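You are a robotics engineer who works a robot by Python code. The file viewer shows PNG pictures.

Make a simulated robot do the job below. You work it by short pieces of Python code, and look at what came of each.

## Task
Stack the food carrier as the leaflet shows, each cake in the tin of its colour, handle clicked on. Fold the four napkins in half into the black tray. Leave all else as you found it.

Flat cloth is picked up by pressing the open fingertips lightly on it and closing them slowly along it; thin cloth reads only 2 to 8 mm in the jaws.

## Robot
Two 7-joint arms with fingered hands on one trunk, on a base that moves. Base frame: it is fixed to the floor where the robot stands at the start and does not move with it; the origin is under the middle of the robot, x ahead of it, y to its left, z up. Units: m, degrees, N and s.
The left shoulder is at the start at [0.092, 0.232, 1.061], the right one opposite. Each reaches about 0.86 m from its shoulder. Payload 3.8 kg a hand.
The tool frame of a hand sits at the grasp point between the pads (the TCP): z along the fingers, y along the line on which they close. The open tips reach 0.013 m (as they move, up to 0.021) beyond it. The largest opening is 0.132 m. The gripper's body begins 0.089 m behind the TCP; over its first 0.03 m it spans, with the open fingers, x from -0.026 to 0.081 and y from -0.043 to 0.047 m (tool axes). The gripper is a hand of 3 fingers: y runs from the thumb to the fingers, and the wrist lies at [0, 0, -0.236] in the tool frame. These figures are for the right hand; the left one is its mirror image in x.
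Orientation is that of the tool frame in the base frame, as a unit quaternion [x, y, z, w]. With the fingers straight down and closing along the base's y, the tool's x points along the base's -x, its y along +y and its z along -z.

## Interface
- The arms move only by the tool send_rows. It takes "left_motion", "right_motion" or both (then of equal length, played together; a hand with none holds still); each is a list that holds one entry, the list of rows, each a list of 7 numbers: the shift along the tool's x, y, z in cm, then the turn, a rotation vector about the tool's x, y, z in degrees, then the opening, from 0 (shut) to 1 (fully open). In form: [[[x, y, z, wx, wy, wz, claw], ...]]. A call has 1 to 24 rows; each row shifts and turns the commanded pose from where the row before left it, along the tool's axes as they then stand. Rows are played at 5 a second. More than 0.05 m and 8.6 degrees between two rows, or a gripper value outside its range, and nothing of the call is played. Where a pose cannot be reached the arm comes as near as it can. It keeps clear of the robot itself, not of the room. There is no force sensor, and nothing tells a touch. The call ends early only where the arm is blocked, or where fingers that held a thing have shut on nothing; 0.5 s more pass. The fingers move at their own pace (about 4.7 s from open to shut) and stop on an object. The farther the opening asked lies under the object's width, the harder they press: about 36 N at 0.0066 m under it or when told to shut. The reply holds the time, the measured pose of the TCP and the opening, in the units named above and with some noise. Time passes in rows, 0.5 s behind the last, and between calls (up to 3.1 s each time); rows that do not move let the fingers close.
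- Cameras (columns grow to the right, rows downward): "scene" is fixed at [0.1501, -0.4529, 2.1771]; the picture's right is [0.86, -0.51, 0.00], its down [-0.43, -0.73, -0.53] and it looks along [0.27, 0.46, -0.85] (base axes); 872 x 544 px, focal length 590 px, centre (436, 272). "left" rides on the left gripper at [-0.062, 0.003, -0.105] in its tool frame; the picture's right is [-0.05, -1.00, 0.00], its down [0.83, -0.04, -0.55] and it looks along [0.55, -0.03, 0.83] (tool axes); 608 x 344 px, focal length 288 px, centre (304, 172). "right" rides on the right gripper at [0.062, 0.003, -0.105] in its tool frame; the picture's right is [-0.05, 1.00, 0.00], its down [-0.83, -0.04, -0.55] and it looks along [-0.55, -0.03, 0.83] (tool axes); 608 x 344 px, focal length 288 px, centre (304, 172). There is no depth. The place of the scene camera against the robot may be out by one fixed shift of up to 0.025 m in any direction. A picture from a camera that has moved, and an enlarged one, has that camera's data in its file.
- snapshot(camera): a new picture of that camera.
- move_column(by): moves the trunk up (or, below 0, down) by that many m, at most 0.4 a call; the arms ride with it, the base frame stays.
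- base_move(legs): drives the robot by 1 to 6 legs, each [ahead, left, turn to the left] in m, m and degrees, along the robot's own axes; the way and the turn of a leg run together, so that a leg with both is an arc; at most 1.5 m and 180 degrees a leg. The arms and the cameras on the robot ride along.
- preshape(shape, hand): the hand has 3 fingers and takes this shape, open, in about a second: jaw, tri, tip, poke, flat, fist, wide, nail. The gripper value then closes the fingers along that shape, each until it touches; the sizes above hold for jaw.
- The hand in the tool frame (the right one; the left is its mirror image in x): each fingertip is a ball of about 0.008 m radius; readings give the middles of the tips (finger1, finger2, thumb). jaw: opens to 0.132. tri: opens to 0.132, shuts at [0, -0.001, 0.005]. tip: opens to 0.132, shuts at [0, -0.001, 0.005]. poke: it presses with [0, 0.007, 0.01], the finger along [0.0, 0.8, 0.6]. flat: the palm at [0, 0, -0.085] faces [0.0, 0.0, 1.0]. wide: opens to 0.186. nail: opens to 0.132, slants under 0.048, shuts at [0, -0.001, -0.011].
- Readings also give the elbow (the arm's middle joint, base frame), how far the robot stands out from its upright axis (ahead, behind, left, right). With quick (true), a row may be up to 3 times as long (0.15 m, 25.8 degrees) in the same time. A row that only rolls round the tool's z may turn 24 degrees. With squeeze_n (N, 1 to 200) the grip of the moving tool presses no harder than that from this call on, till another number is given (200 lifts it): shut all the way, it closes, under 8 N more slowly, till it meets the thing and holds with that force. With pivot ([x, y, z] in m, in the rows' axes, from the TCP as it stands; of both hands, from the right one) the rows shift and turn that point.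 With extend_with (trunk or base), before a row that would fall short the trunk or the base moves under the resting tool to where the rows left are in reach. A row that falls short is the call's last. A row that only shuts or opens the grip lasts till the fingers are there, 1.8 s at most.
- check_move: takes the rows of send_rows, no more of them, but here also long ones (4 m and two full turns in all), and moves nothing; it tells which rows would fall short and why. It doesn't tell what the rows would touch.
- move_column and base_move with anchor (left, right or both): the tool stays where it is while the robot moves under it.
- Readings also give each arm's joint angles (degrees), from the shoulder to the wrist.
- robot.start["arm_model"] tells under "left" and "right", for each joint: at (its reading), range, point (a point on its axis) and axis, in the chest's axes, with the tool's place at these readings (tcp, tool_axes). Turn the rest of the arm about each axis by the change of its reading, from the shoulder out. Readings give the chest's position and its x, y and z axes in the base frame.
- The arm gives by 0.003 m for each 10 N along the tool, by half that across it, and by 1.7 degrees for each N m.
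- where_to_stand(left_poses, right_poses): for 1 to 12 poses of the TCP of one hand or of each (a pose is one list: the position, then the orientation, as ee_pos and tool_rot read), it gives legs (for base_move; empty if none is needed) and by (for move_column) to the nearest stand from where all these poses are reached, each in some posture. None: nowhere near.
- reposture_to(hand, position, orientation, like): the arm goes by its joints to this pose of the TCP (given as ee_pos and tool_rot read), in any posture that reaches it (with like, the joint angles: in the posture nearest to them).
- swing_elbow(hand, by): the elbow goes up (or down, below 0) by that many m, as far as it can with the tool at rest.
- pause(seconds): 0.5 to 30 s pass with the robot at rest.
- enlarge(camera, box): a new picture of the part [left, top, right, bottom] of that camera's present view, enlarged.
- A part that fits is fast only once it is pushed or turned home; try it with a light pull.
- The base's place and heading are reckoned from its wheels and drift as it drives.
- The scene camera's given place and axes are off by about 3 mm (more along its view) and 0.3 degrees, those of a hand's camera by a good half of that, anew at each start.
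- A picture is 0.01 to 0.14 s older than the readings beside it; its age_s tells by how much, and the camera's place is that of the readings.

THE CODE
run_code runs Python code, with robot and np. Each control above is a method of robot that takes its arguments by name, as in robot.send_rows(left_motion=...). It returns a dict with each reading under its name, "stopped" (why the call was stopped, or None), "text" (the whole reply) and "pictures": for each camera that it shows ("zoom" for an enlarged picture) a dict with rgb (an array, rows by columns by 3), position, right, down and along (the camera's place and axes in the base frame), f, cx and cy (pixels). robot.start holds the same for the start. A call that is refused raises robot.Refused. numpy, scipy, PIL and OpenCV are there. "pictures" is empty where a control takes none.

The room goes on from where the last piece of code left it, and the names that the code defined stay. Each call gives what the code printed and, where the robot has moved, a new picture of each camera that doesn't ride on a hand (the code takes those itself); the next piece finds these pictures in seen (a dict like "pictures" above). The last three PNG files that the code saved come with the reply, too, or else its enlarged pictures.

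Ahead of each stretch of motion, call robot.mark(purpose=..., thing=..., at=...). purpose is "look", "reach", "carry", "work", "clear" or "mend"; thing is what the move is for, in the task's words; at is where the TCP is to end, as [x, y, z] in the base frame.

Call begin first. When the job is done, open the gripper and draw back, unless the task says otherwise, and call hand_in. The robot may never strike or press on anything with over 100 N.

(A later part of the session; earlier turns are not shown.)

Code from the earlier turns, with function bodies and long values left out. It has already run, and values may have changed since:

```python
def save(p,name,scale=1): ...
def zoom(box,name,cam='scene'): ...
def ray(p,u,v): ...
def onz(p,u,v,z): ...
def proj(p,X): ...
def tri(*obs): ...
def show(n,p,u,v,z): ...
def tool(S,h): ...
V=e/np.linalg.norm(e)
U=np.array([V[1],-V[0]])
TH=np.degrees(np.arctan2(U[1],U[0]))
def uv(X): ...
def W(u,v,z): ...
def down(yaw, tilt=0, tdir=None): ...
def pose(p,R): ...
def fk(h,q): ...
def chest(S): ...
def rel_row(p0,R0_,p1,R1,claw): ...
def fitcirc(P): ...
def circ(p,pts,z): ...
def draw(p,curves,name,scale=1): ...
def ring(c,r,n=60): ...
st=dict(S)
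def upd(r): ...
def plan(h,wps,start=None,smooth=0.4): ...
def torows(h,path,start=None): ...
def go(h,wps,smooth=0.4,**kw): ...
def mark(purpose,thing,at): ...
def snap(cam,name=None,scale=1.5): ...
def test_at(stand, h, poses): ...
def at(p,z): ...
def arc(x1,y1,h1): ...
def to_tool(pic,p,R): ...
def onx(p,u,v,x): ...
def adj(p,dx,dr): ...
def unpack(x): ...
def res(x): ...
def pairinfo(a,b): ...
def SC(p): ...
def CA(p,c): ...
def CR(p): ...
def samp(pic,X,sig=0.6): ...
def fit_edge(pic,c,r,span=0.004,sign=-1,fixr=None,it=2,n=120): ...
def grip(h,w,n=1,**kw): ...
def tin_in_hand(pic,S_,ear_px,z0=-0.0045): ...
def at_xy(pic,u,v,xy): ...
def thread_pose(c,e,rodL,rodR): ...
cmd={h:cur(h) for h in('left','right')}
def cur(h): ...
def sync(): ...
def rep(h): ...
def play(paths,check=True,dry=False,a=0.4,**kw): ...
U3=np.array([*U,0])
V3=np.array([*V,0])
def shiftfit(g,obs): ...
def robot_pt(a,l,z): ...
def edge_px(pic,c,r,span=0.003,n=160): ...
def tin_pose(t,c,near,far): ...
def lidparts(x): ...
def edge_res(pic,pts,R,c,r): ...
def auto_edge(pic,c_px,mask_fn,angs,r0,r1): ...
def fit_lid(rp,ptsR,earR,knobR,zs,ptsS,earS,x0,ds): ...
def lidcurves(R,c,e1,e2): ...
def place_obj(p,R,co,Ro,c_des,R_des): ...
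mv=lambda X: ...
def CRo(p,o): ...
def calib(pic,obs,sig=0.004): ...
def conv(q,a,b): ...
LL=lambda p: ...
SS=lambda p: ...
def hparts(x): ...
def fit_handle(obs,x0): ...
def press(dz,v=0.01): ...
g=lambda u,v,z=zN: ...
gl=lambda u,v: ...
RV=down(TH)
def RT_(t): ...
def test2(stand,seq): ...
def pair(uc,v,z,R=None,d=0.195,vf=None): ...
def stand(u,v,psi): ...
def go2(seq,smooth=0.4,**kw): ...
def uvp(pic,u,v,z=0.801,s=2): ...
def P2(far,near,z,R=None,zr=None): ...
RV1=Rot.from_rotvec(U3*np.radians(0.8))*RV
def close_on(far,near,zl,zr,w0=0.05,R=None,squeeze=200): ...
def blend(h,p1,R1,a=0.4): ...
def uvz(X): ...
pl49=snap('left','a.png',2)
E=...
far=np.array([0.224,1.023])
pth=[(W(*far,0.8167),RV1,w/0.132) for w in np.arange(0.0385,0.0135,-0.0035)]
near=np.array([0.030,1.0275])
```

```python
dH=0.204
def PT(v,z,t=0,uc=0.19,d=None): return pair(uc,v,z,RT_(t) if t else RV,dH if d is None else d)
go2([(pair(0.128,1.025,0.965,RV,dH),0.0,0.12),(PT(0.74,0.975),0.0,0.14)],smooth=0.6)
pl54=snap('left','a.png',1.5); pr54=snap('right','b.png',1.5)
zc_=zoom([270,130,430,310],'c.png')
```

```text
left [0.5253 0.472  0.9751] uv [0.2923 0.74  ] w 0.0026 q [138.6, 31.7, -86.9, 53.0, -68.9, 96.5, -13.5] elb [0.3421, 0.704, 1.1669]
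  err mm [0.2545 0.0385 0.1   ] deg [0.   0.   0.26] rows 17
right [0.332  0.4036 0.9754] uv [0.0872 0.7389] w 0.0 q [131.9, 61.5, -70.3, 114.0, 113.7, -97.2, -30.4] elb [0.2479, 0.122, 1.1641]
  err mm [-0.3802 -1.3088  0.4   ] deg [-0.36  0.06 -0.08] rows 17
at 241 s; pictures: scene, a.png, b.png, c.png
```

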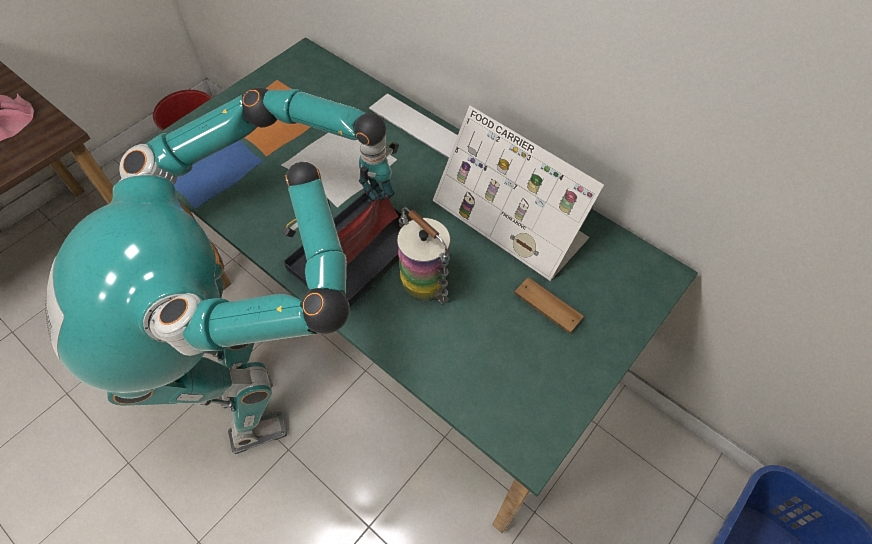

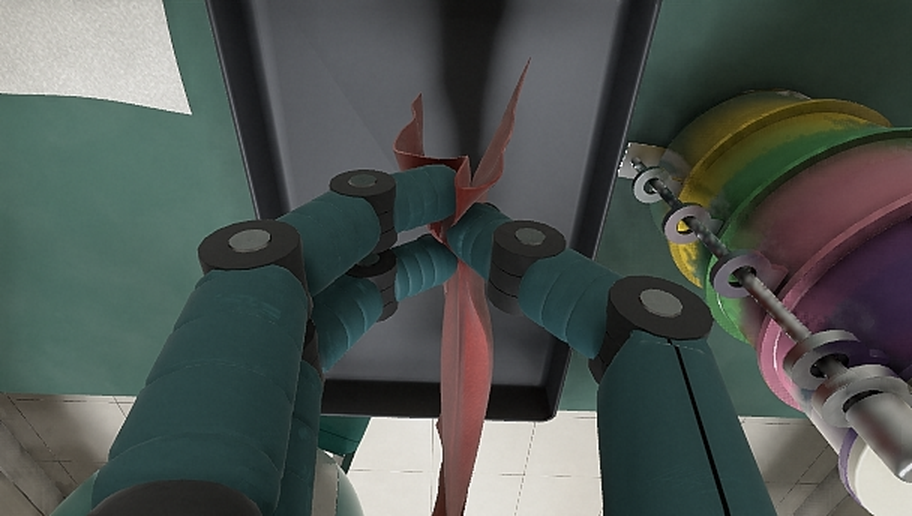

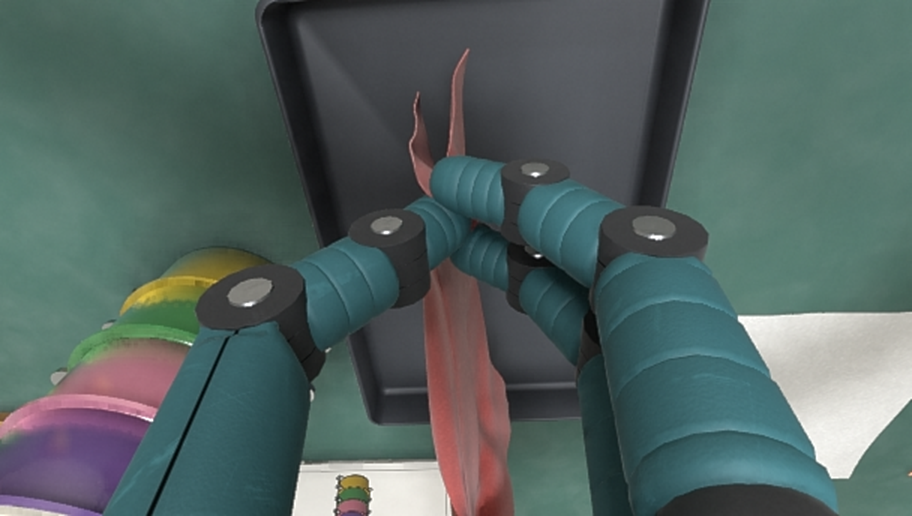

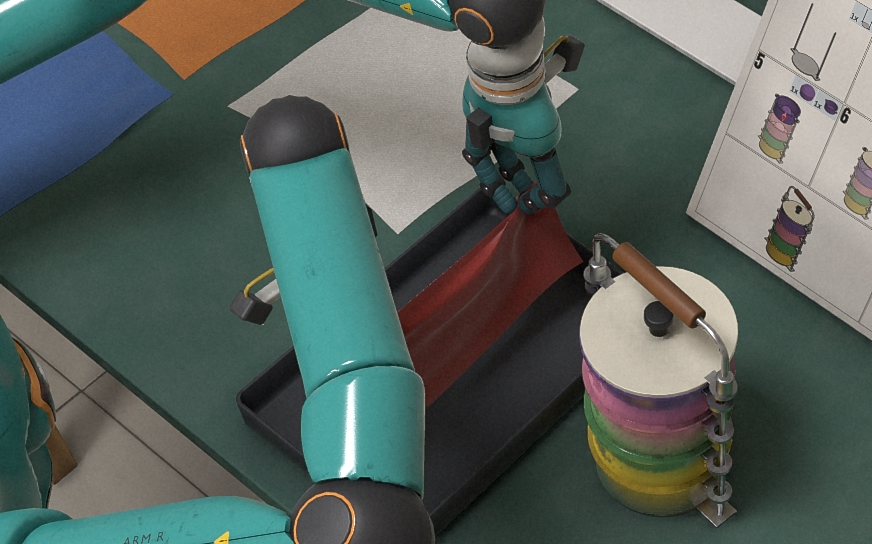

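```python
offS=np.array([*(0.001*U-0.0105*V),0])
X,e=tri((pl54,530/1.5,58/1.5),(adj(SC(zc_),offS,np.zeros(3)),583,263)); print('far corner',uvz(X),e)
for n,pic,qs in (('L',pl54,[(555,421),(632,132)]),('R',CR(pr54),[(258,0),(372,424),(705,5)])): print(n,[uvp(pic,*q,z=0.828,s=1.5) for q in qs])
print('floor',uvp(pl54,604,150,0.803,1.5),uvp(pl54,262,100,0.803,1.5),uvp(pl54,450,385,0.803,1.5),uvp(CR(pr54),450,386,0.803,1.5),uvp(CR(pr54),330,150,0.803,1.5),uvp(CR(pr54),652,100,0.803,1.5))
print('rod L',uvz(tri((pl54,636/1.5,163/1.5),(pl54,636/1.5,163/1.5+1e-3))[0]) if 0 else uvp(pl54,636,163,0.804,1.5))
```

```text
far corner [0.3236 0.7065 0.8688] [0.0028, 0.0028]
L [array([0.0063, 0.6316]), array([0.2792, 0.636 ])]
R [array([0.0316, 0.6387]), array([0.3731, 0.6407]), array([0.0462, 0.8627])]
floor [0.259  0.6405] [0.279  0.8598] [0.0214 0.7311] [0.3529 0.7145] [0.1187 0.65  ] [0.0977 0.8553]
rod L [0.2517 0.6173]
at 241 s; pictures: none, as the robot has not moved
```

```python
uc=0.187
go2([(PT(0.685,0.935,20,uc),0.0,0.1),(PT(0.68,0.915,20,uc),0.0,0.06),(PT(0.71,0.903,22,uc),0.0,0.07),(PT(0.742,0.882,25,uc),0.0,0.07)])
pl55=snap('left','a.png',1.5); pr55=snap('right','b.png',1.5)
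zc_=zoom([280,160,430,315],'c.png')
```

```text
left [0.5216 0.4736 0.8821] uv [0.2893 0.7427] w 0.0026 q [123.4, 52.3, -83.3, 88.7, -78.5, 61.2, -2.1] elb [0.3531, 0.8342, 1.1102]
  err mm [0.0452 0.7357 0.1   ] deg [ 0.08 -0.29  0.23] rows 13
right [0.3279 0.4055 0.8822] uv [0.084 0.742] w 0.0 q [137.1, 45.0, -90.9, 118.9, 99.6, -98.0, -14.7] elb [0.287, 0.2101, 1.1711]
  err mm [-0.9895 -0.3116  0.2   ] deg [ 0.13  0.21 -0.24] rows 13
at 244 s; pictures: scene, a.png, b.png, c.png
```

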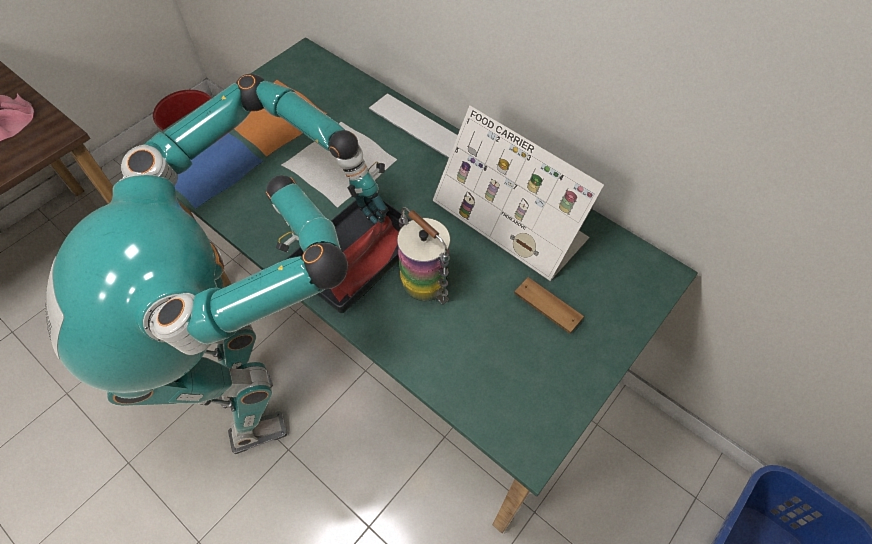

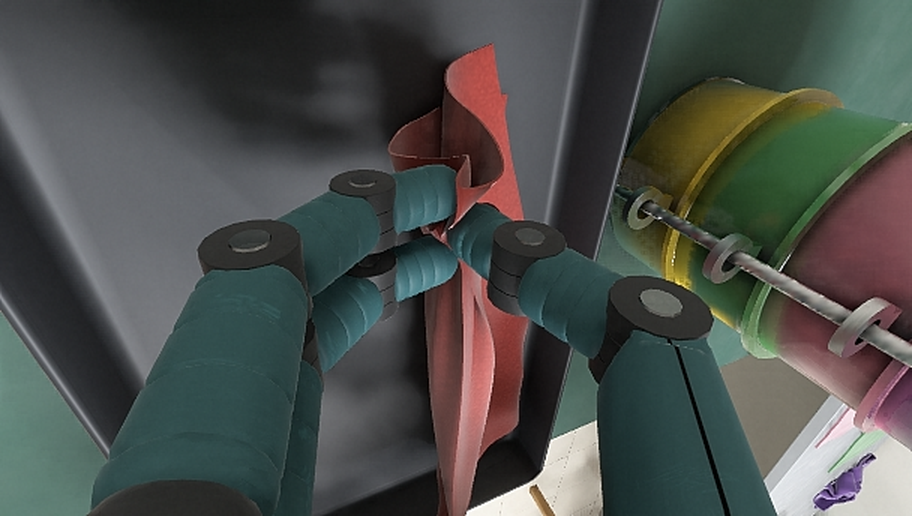

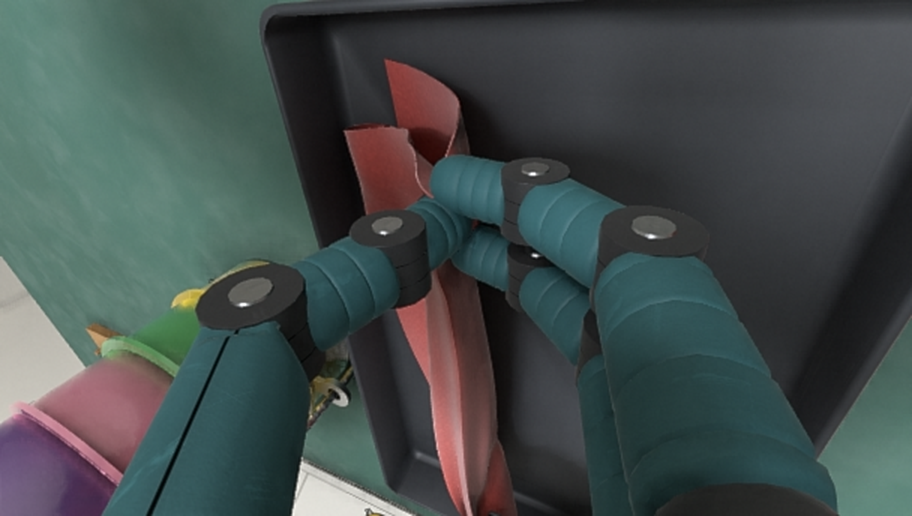

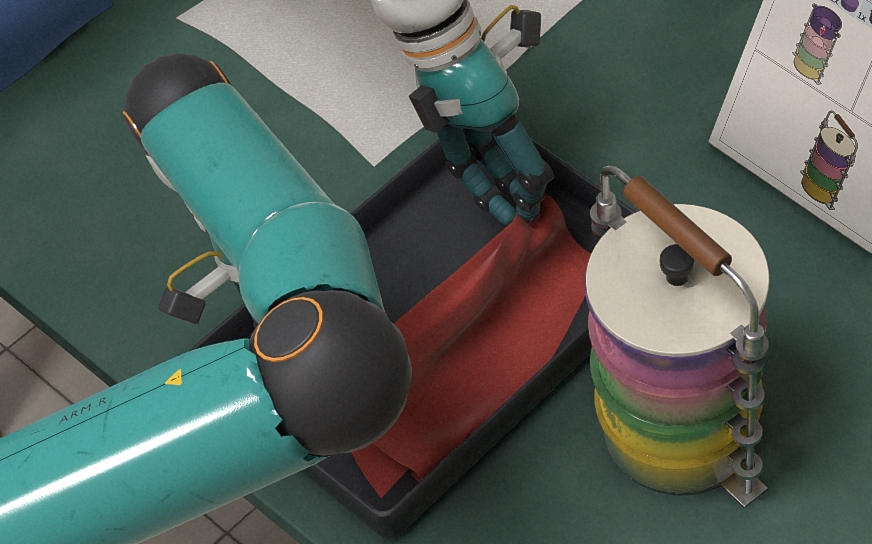

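```python
go2([(PT(0.775,0.858,28,uc),0.0,0.07),(PT(0.803,0.835,30,uc),0.0,0.06)])
pl56=snap('left','a.png',1.5); pr56=snap('right','b.png',1.5)
zc_=zoom([280,160,430,315],'c.png')
```

```text
left [0.5021 0.5295 0.838 ] uv [0.2892 0.8019] w 0.0026 q [115.5, 64.4, -84.5, 102.1, -82.5, 50.2, -3.3] elb [0.329, 0.905, 1.089]
  err mm [ 0.5952 -0.975   3.    ] deg [-0.22  0.03 -0.25] rows 8
right [0.3079 0.4631 0.835 ] uv [0.084 0.803] w 0.0 q [134.9, 28.5, -93.8, 112.7, 97.3, -98.8, -5.0] elb [0.308, 0.2961, 1.141]
  err mm [-0.9394 -0.3223  0.    ] deg [ 0.14  0.09 -0.26] rows 8
at 246 s; pictures: scene, a.png, b.png, c.png
```

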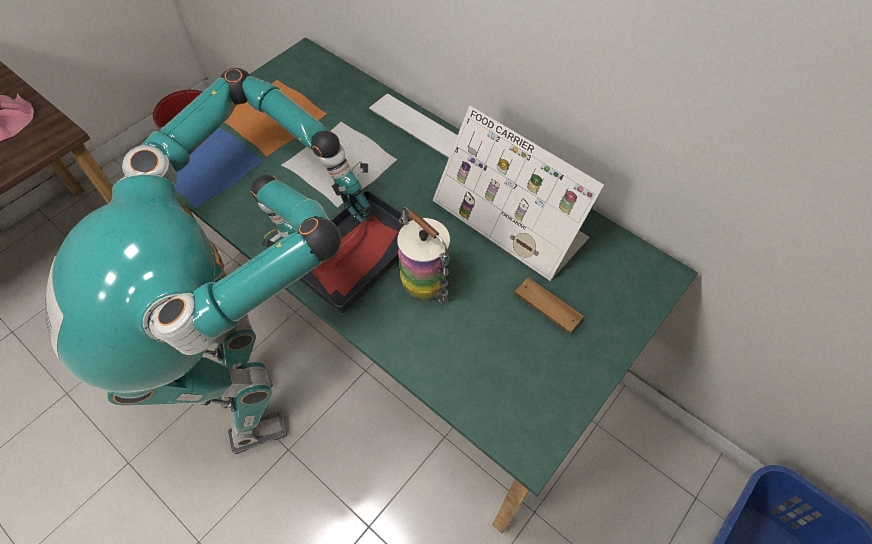

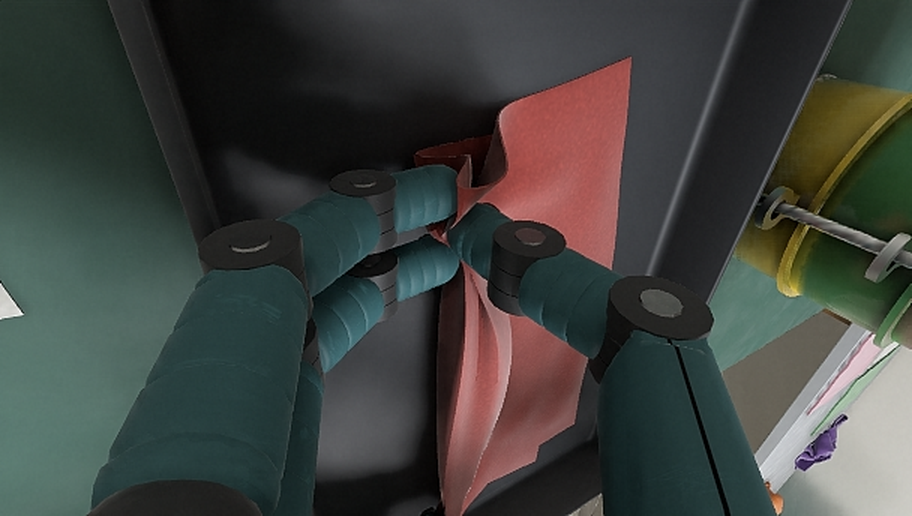

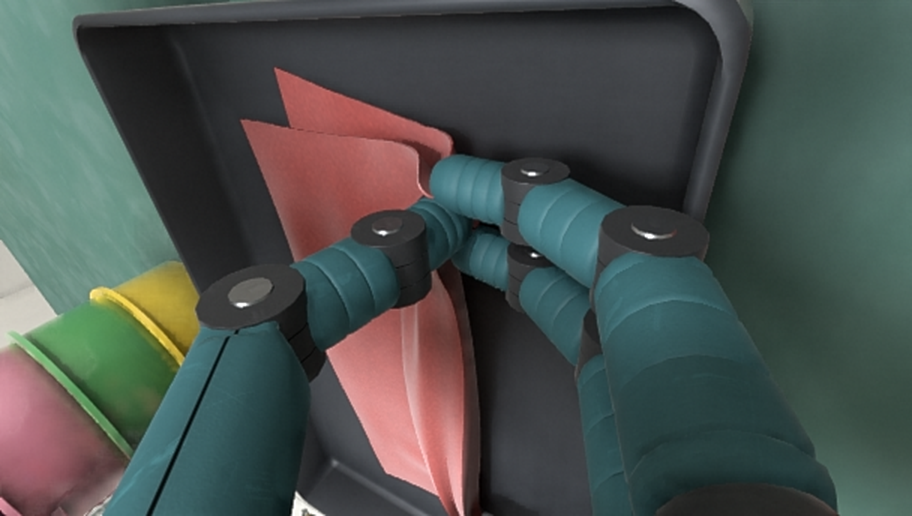

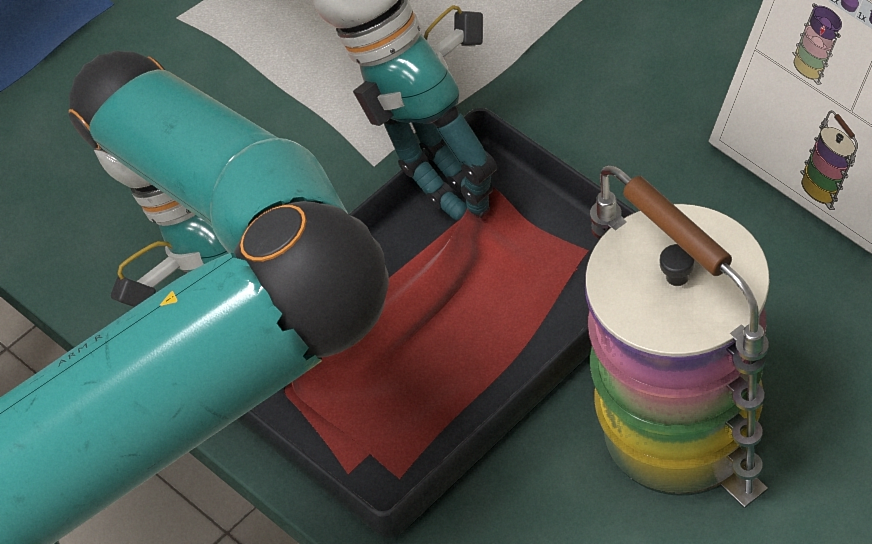

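```python
mark('clear','red napkin',W(0.29,0.82,0.92))
cmd['left']=PT(0.803,0.835,30,uc)[0]
go2([(PT(0.800,0.841,28,uc),0.028,0.007)],smooth=0.2,a=0.5)
pl57=snap('left'); 
go2([(PT(0.81,0.87,22,uc),0.036,0.06),(PT(0.82,0.94,0,uc),0.042,0.1)],a=0.8)
pl58=snap('left','a.png',1.5); pr58=snap('right','b.png',1.5)
zc_=zoom([280,180,430,315],'c.png')
```

```text
left [0.5026 0.5279 0.8411] uv [0.2892 0.8002] w 0.0281 q [116.8, 63.1, -84.6, 100.9, -82.0, 52.8, -2.8] elb [0.333, 0.8971, 1.093]
  err mm [0.1092 0.2583 0.1   ] deg [-0.17  0.07 -0.24] rows 6
right [0.3095 0.4607 0.841 ] uv [0.0847 0.8002] w 0.0281 q [135.0, 30.5, -92.8, 113.7, 97.6, -98.3, -5.9] elb [0.307, 0.2851, 1.145]
  err mm [-0.3255  0.111   0.    ] deg [-0.15 -0.04 -0.21] rows 6
left [0.4964 0.5468 0.9407] uv [0.2895 0.8201] w 0.0403 q [134.2, 49.1, -86.7, 79.8, -70.5, 90.8, -5.8] elb [0.345, 0.805, 1.1618]
  err mm [0.483  0.2695 0.7   ] deg [-0.13  0.09  0.15] rows 9
right [0.303  0.479  0.9399] uv [0.0846 0.8196] w 0.0408 q [133.9, 49.9, -74.7, 116.3, 111.1, -89.6, -18.6] elb [0.279, 0.1809, 1.167]
  err mm [-0.2517 -0.4778 -0.1   ] deg [ 0.02 -0.11  0.15] rows 9
at 250 s; pictures: scene, a.png, b.png, c.png
```

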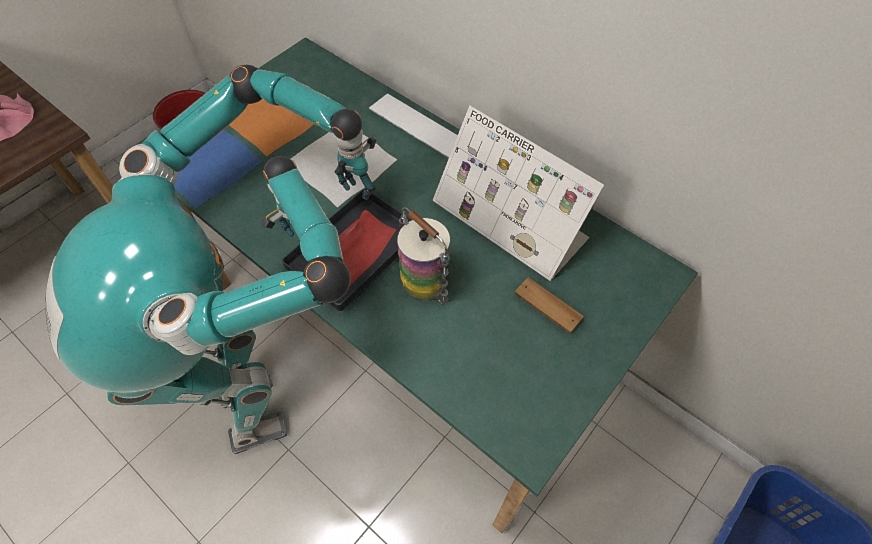

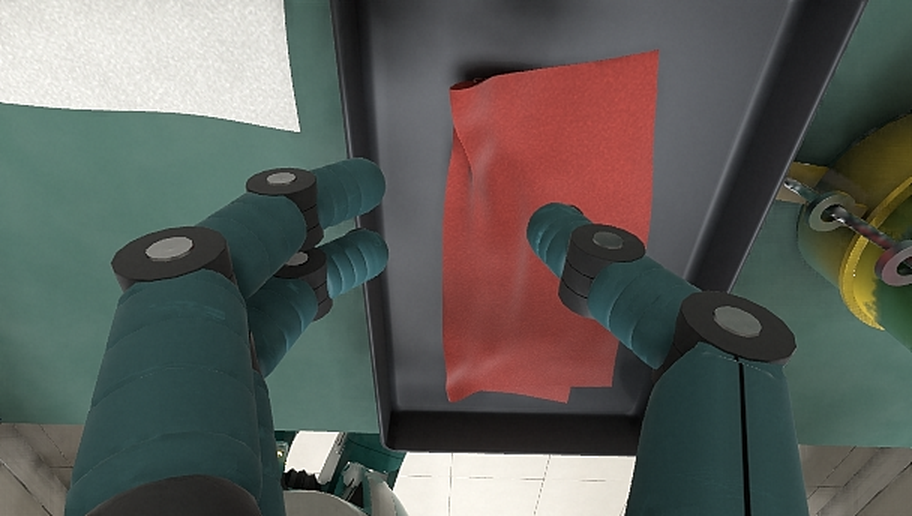

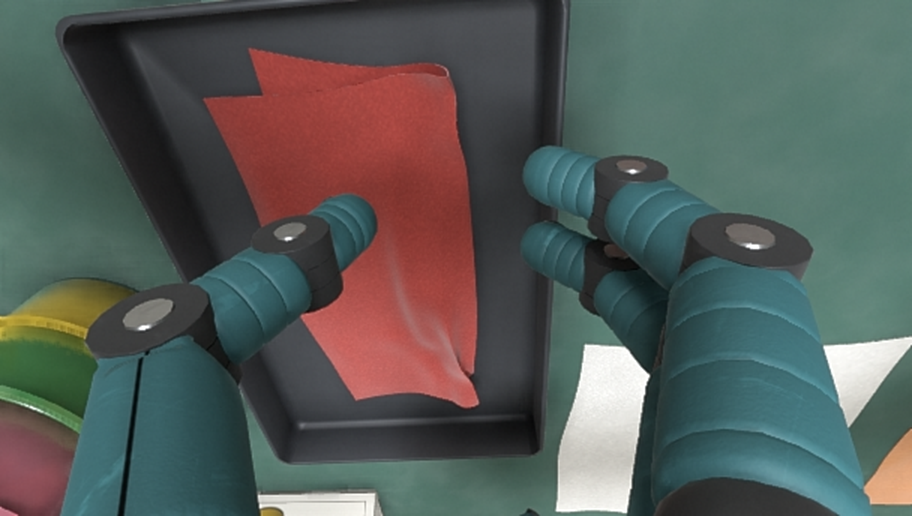

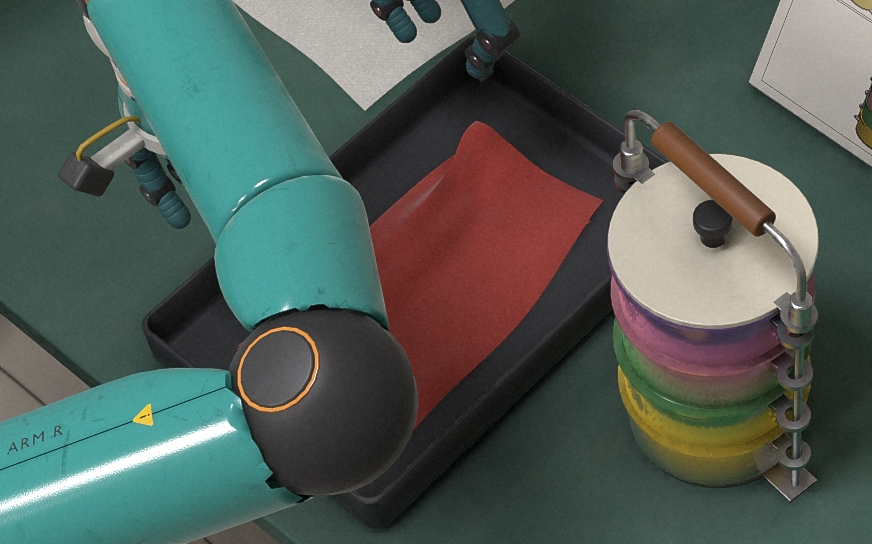

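```python
zf_=0.808
print('near upper',uvp(CR(pr58),204,98,zf_,1.5),'near lower',uvp(CR(pr58),249,48,0.805,1.5),'fold near',uvp(CR(pr58),449,68,0.812,1.5),'fold far',uvp(CR(pr58),478,406,0.815,1.5),'far upper',uvp(CR(pr58),356,400,zf_,1.5))
print('L: far upper',uvp(pl58,659,50,zf_,1.5),'fold far',uvp(pl58,449,88,0.815,1.5),'near upper',uvp(pl58,612,387,zf_,1.5),'near lower',uvp(pl58,568,403,0.805,1.5),'fold mid',uvp(pl58,443,250,0.81,1.5))
za_=zoom([280,15,460,130],'a.png','left')
zb_=zoom([120,15,320,130],'b.png','right')
zc_=zoom([350,200,410,260],'c.png')
```

```text
near upper [0.0723 0.6841] near lower [0.0502 0.7143] fold near [0.0636 0.8146] fold far [0.3226 0.8226] far upper [0.3194 0.7203]
L: far upper [0.3221 0.7197] fold far [0.3    0.8237] near upper [0.0702 0.6788] near lower [0.0442 0.7097] fold mid [0.1989 0.8232]
at 250 s; pictures: a.png, b.png, c.png
```

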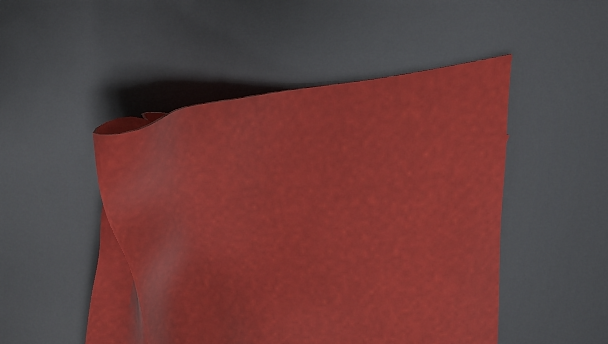

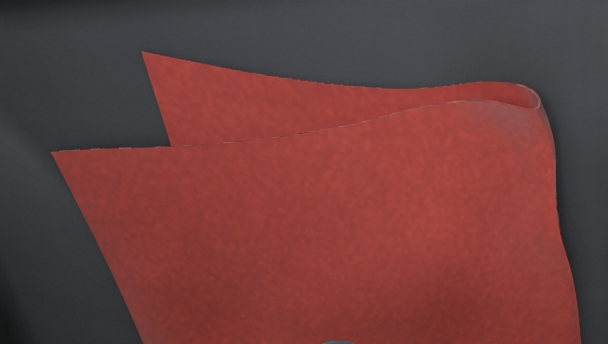

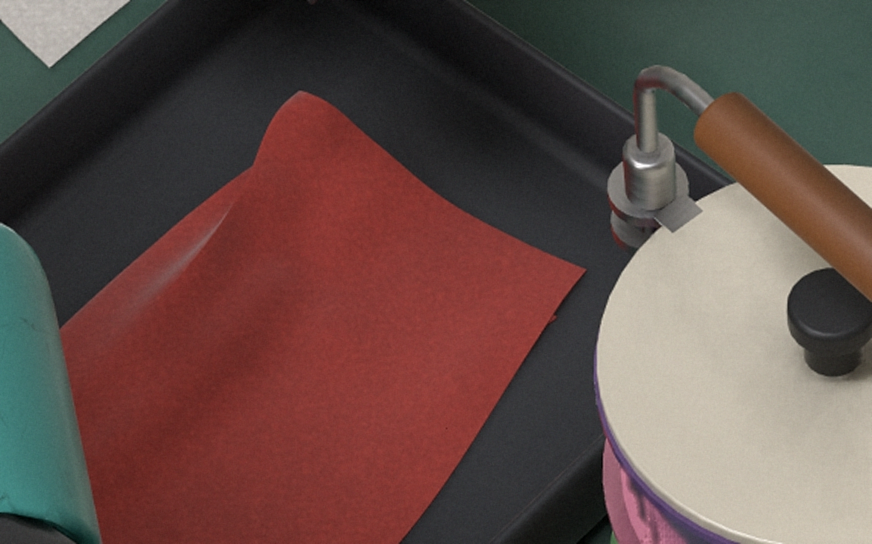

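```python
p=snap('scene','s.png',1.6)
pl=snap('left','l.png',2); pr=snap('right','r.png',2)
```

```text
at 250 s; pictures: s.png, l.png, r.png
```

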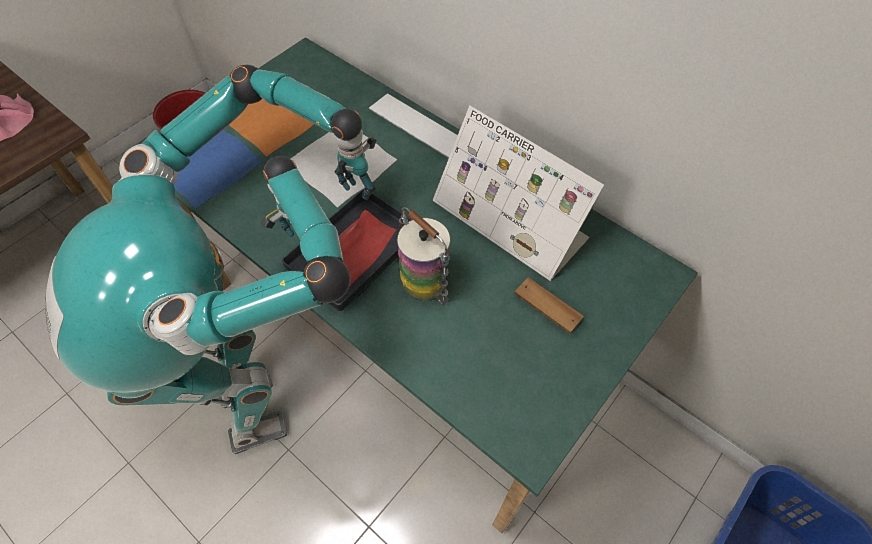

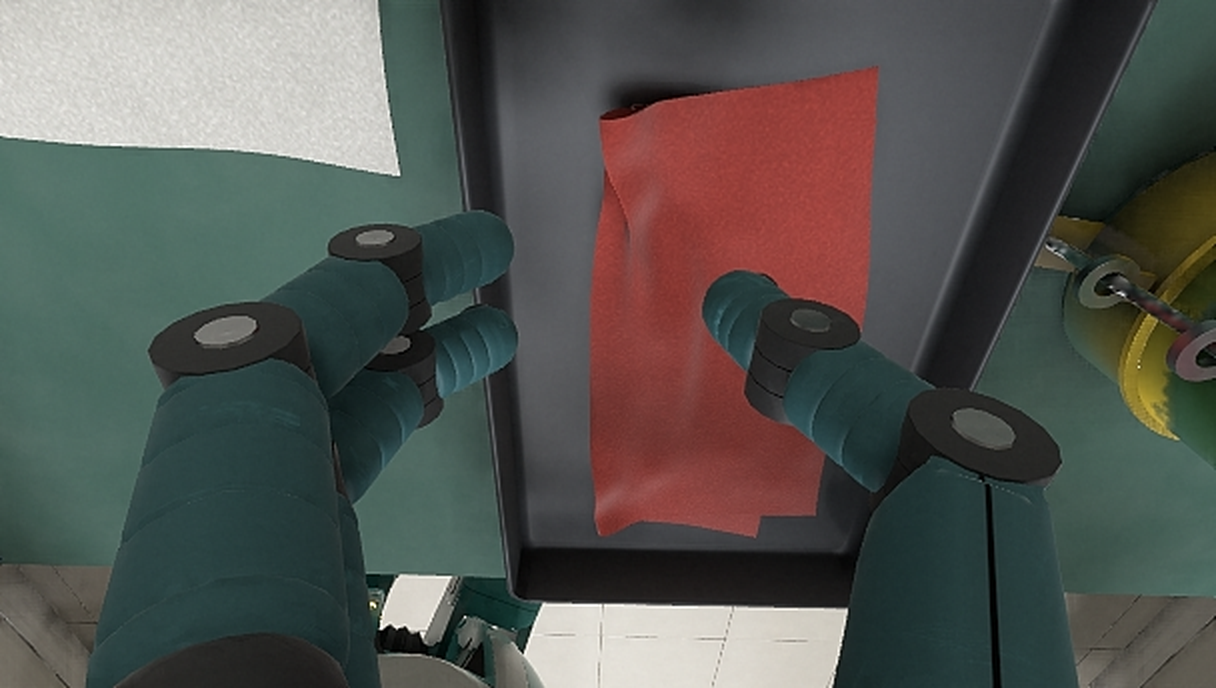

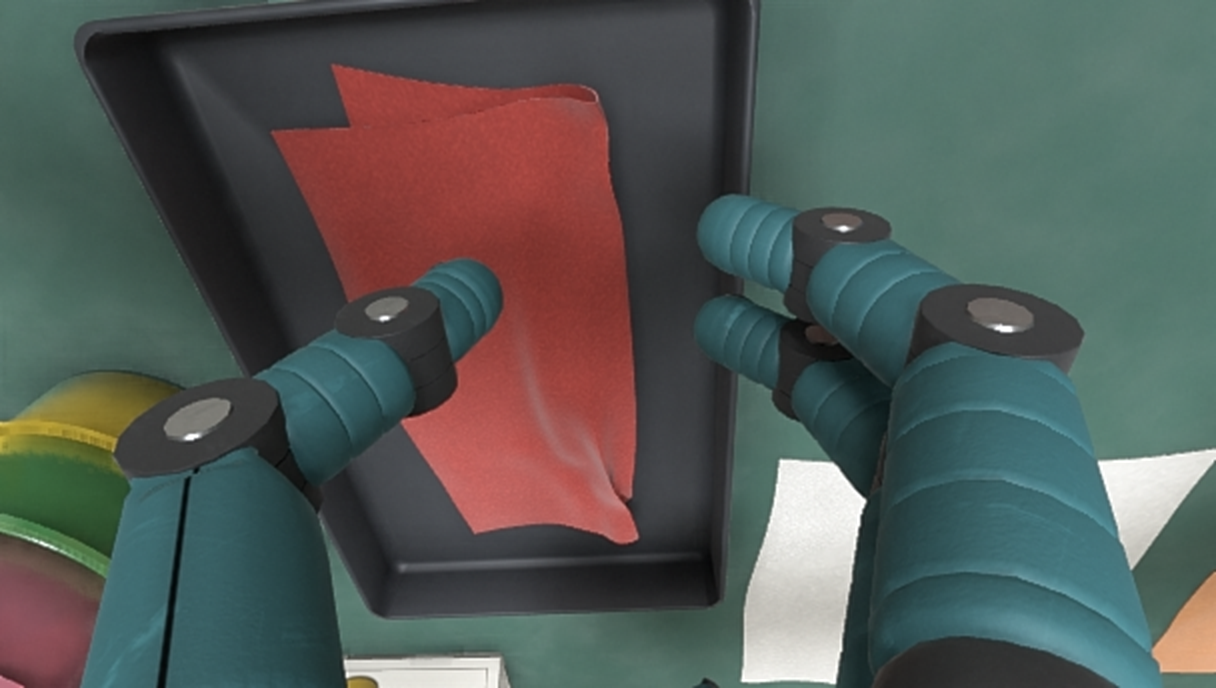

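```python
print(st['right_fingertips'],st['right_width'],st['left_fingertips'],st['left_width'])
print(RV.as_matrix().round(3),RV1.as_matrix().round(4), U3,V3)
prc=CR(pr)
for nm,a,b in [('upper near',(817,515),(271,131)),('lower near',(757,537),(332,65)),('upper far',(878,67),(475,533)),('fold near',(600,535),(597,92)),('fold far',(601,118),(636,540))]:
    try:
        X=tri([(pl,a[0]/2,a[1]/2),(prc,b[0]/2,b[1]/2)]); print(nm,X if not isinstance(X,tuple) else (uvz(X[0]),X[1]))
    except Exception as e: print(e)
    print('   ',uvp(pl,*a,0.805),uvp(prc,*b,0.805))
```

```text
[[0.0124, 0.0287, 0.0056], [-0.0116, 0.0289, 0.0046], [0.0004, -0.0298, 0.0049]] 0.0408 [[-0.0122, 0.0291, 0.0052], [0.0122, 0.0288, 0.0053], [-0.0003, -0.0302, 0.0037]] 0.0403
[[-0.944 -0.329  0.   ]
 [-0.329  0.944  0.   ]
 [-0.     0.    -1.   ]] [[-0.9444 -0.3287 -0.0046]
 [-0.3287  0.9443  0.0132]
 [-0.      0.014  -0.9999]] [0.9444 0.3287 0.    ] [-0.3287  0.9444  0.    ]
ray() missing 1 required positional argument: 'v'
    [0.0677 0.6766] [0.073  0.6819]
ray() missing 1 required positional argument: 'v'
    [0.0445 0.71  ] [0.0506 0.7142]
ray() missing 1 required positional argument: 'v'
    [0.3216 0.7186] [0.3229 0.7193]
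ray() missing 1 required positional argument: 'v'
    [0.0414 0.8116] [0.0652 0.8137]
ray() missing 1 required positional argument: 'v'
    [0.2976 0.8228] [0.3342 0.8218]
at 250 s; pictures: none, as the robot has not moved
```

```python
for nm,a,b in [('upper near',(817,515),(271,131)),('lower near',(757,537),(332,65)),('upper far',(878,67),(475,533)),('fold near',(600,535),(597,92)),('fold far',(601,118),(636,540))]:
    X,e=tri((pl,a[0]/2,a[1]/2),(prc,b[0]/2,b[1]/2)); print(nm,uvz(X),e)
# white napkin corner on the table for reference
X,e=tri((pl,400/2,176/2),(prc,779/2,460/2)); print('white NR',uvz(X),e)
z=zoom([270,20,460,150],'z1.png','left'); z=zoom([120,10,330,140],'z2.png','right')
```

```text
upper near [0.0727 0.6812 0.8081] [0.0023, 0.0023]
lower near [0.0503 0.7138 0.8087] [0.0019, 0.0019]
upper far [0.3217 0.7194 0.8061] [0.0003, 0.0003]
fold near [0.0624 0.8133 0.8213] [0.001, 0.001]
fold far [0.3029 0.8223 0.8291] [0.0005, 0.0005]
white NR [0.2692 0.9066 0.8025] [0.0002, 0.0002]
at 250 s; pictures: z1.png, z2.png
```

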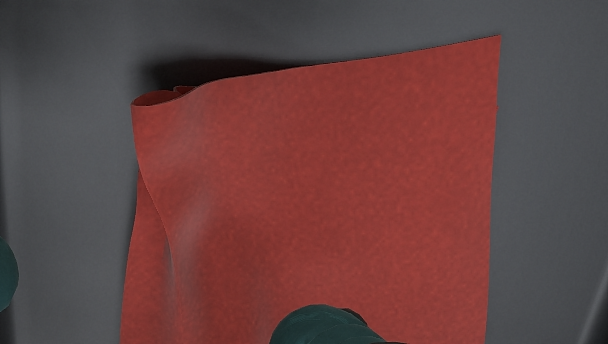

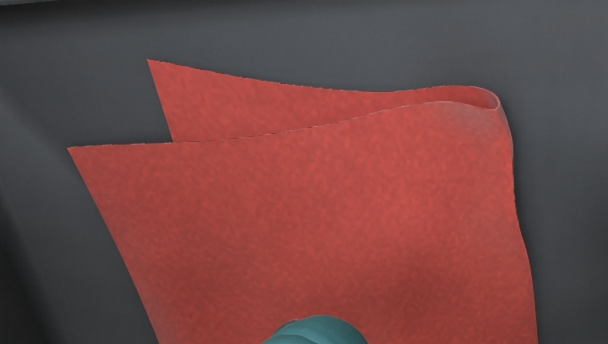

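```python
def tipP(u,v,z,R,off=(0.0,0.0288,0.005)): return W(u,v,z)-R.apply(off)
Ra=down(TH+3,7,TH-87); Rb=down(TH-4.5,7,TH-94.5)
# tip centre height at contact: table 0.816-0.005 = 0.811 ; plus floor and second layer
zc=0.811+0.005
mark('mend','red napkin',tipP(0.092,0.772,zc,Ra))
go('right',[(tipP(0.092,0.772,0.86,Ra),Ra,None,0.15),(tipP(0.092,0.772,zc+0.002,Ra),Ra,None,0.05)],a=0.0,squeeze_n=12)
print(st['right_fingertips'])
pl=snap('left','l.png',2); pr=snap('right','r.png',2)
```

```text
right [0.3362 0.4108 0.8262] uv [0.0935 0.7443] w 0.0408 q [124.0, 54.2, -86.0, 120.4, 94.3, -85.2, -25.0] elb [0.2791, 0.1459, 1.114]
  err mm [-0.0055  0.2586 -0.2726] deg [ 0.3   0.24 -0.36] rows 10
[[0.0124, 0.0287, 0.0056], [-0.0116, 0.0289, 0.0046], [0.0004, -0.0298, 0.0049]]
at 252 s; pictures: scene, l.png, r.png
```

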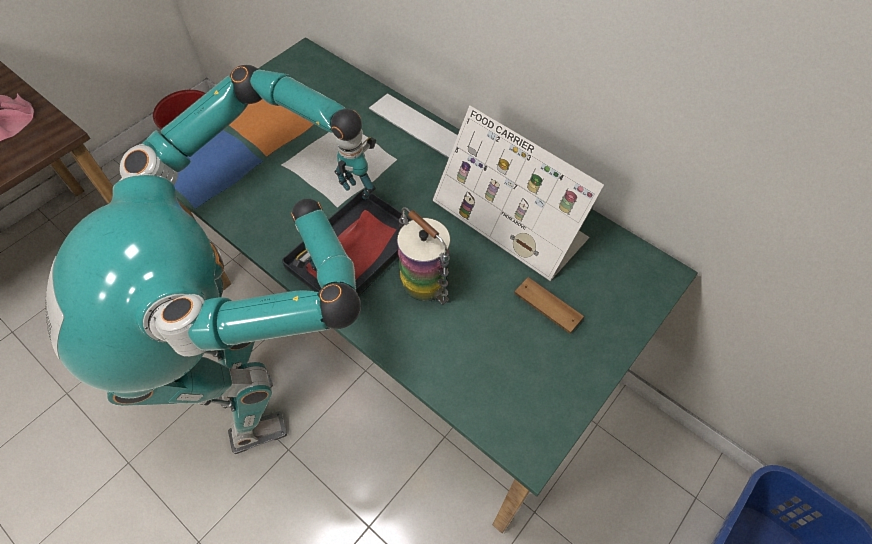

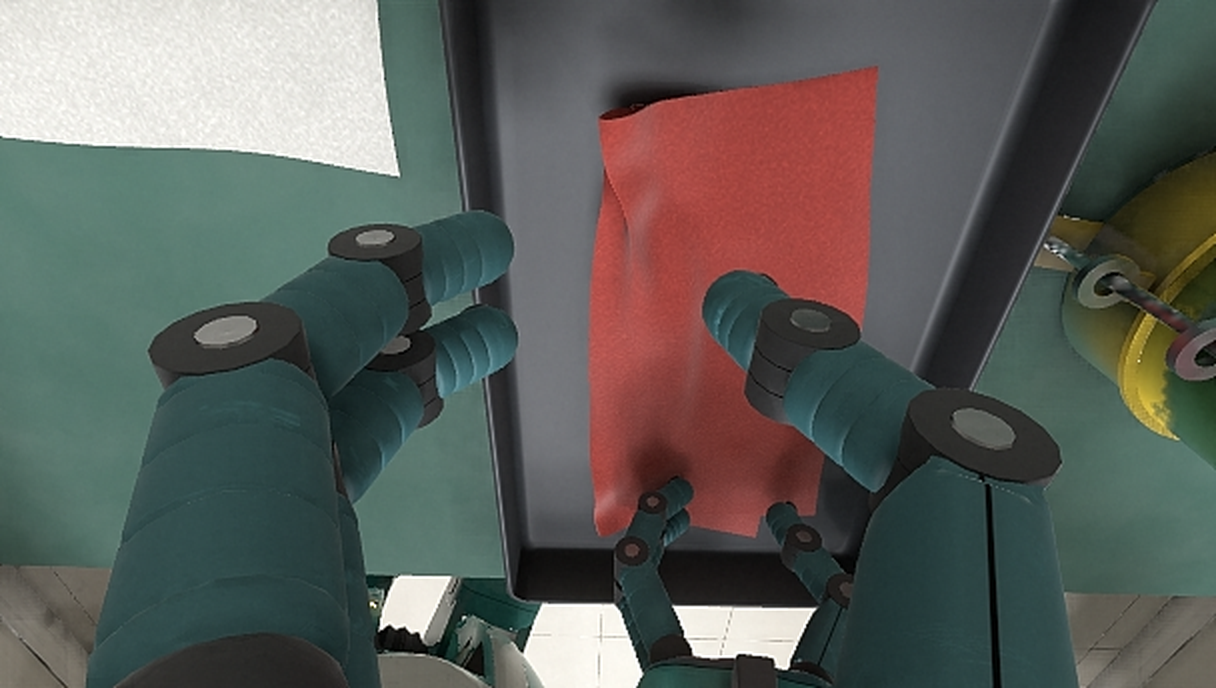

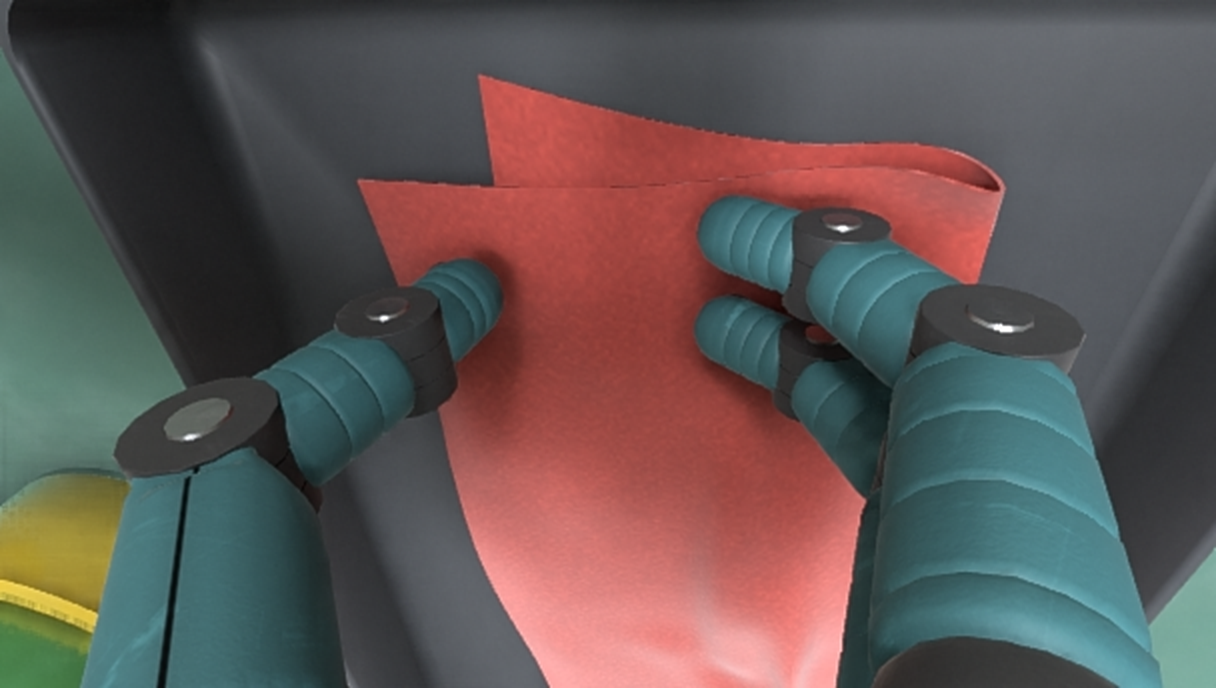

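```python
go('right',[(tipP(0.092,0.772,zc-0.001,Ra),Ra,None,0.02)],smooth=0.0,a=0.0)
print(st['right_fingertips'])
pr=snap('right','r.png',2)
```

```text
right [0.3363 0.4109 0.8243] uv [0.0937 0.7444] w 0.0411 q [123.8, 54.1, -86.1, 120.4, 94.0, -85.1, -24.9] elb [0.279, 0.146, 1.1128]
  err mm [0.0945 0.3586 0.8274] deg [ 0.3   0.24 -0.36] rows 1
[[0.0119, 0.0299, 0.0048], [-0.0116, 0.0289, 0.0046], [0.0004, -0.0298, 0.0049]]
at 253 s; pictures: scene, r.png
```

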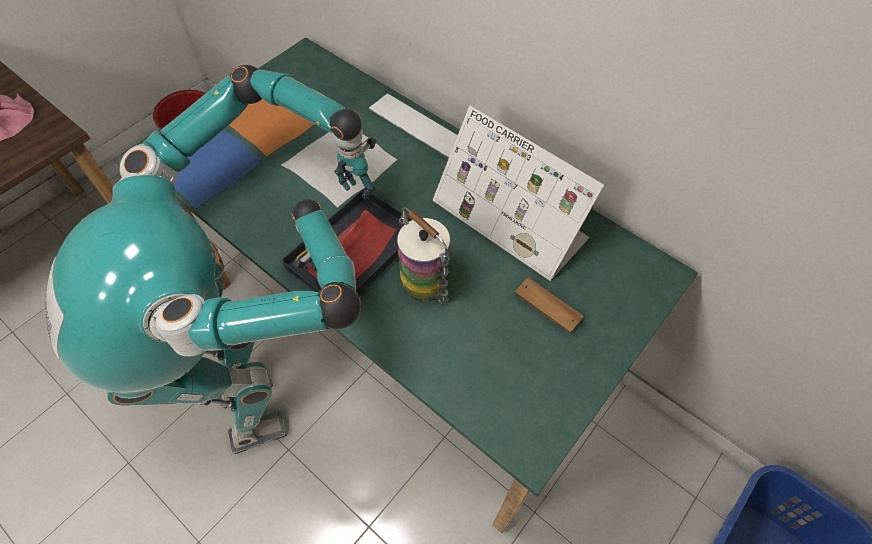

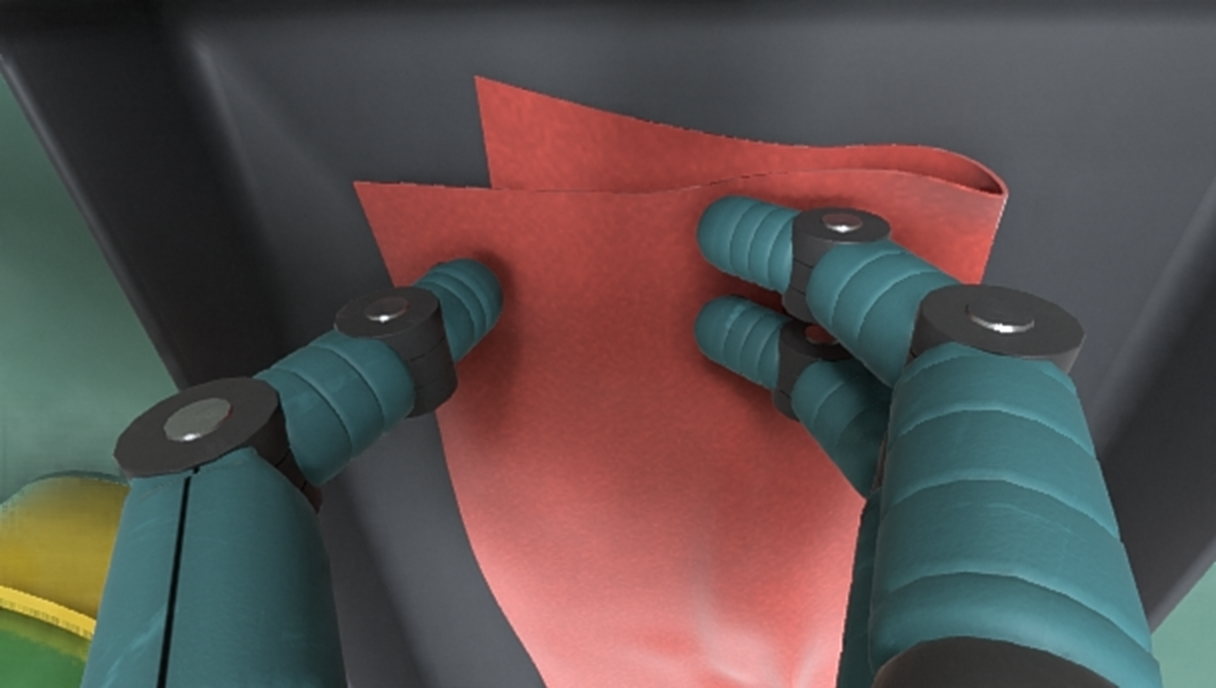

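```python
def dragpose(f,dz=-0.001):
    R=down(TH+3-7.5*f,7,TH-87-7.5*f); return tipP(0.092-0.011*f,0.772+0.030*f,zc+dz,R),R
p,R=dragpose(0.35); go('right',[(p,R,None,0.02)],smooth=0.0,a=0.0)
print(st['right_fingertips'])
pl=snap('left','l.png',2); pr=snap('right','r.png',2)
```

```text
right [0.3277 0.4194 0.8243] uv [0.0883 0.7552] w 0.0421 q [124.2, 52.5, -86.0, 121.1, 94.3, -85.5, -20.4] elb [0.283, 0.1548, 1.1132]
  err mm [-0.2207  0.6641  0.8274] deg [-0.01  0.16  0.03] rows 3
[[0.0119, 0.0299, 0.0048], [-0.0116, 0.0289, 0.0046], [0.0004, -0.0298, 0.0049]]
at 254 s; pictures: scene, l.png, r.png
```

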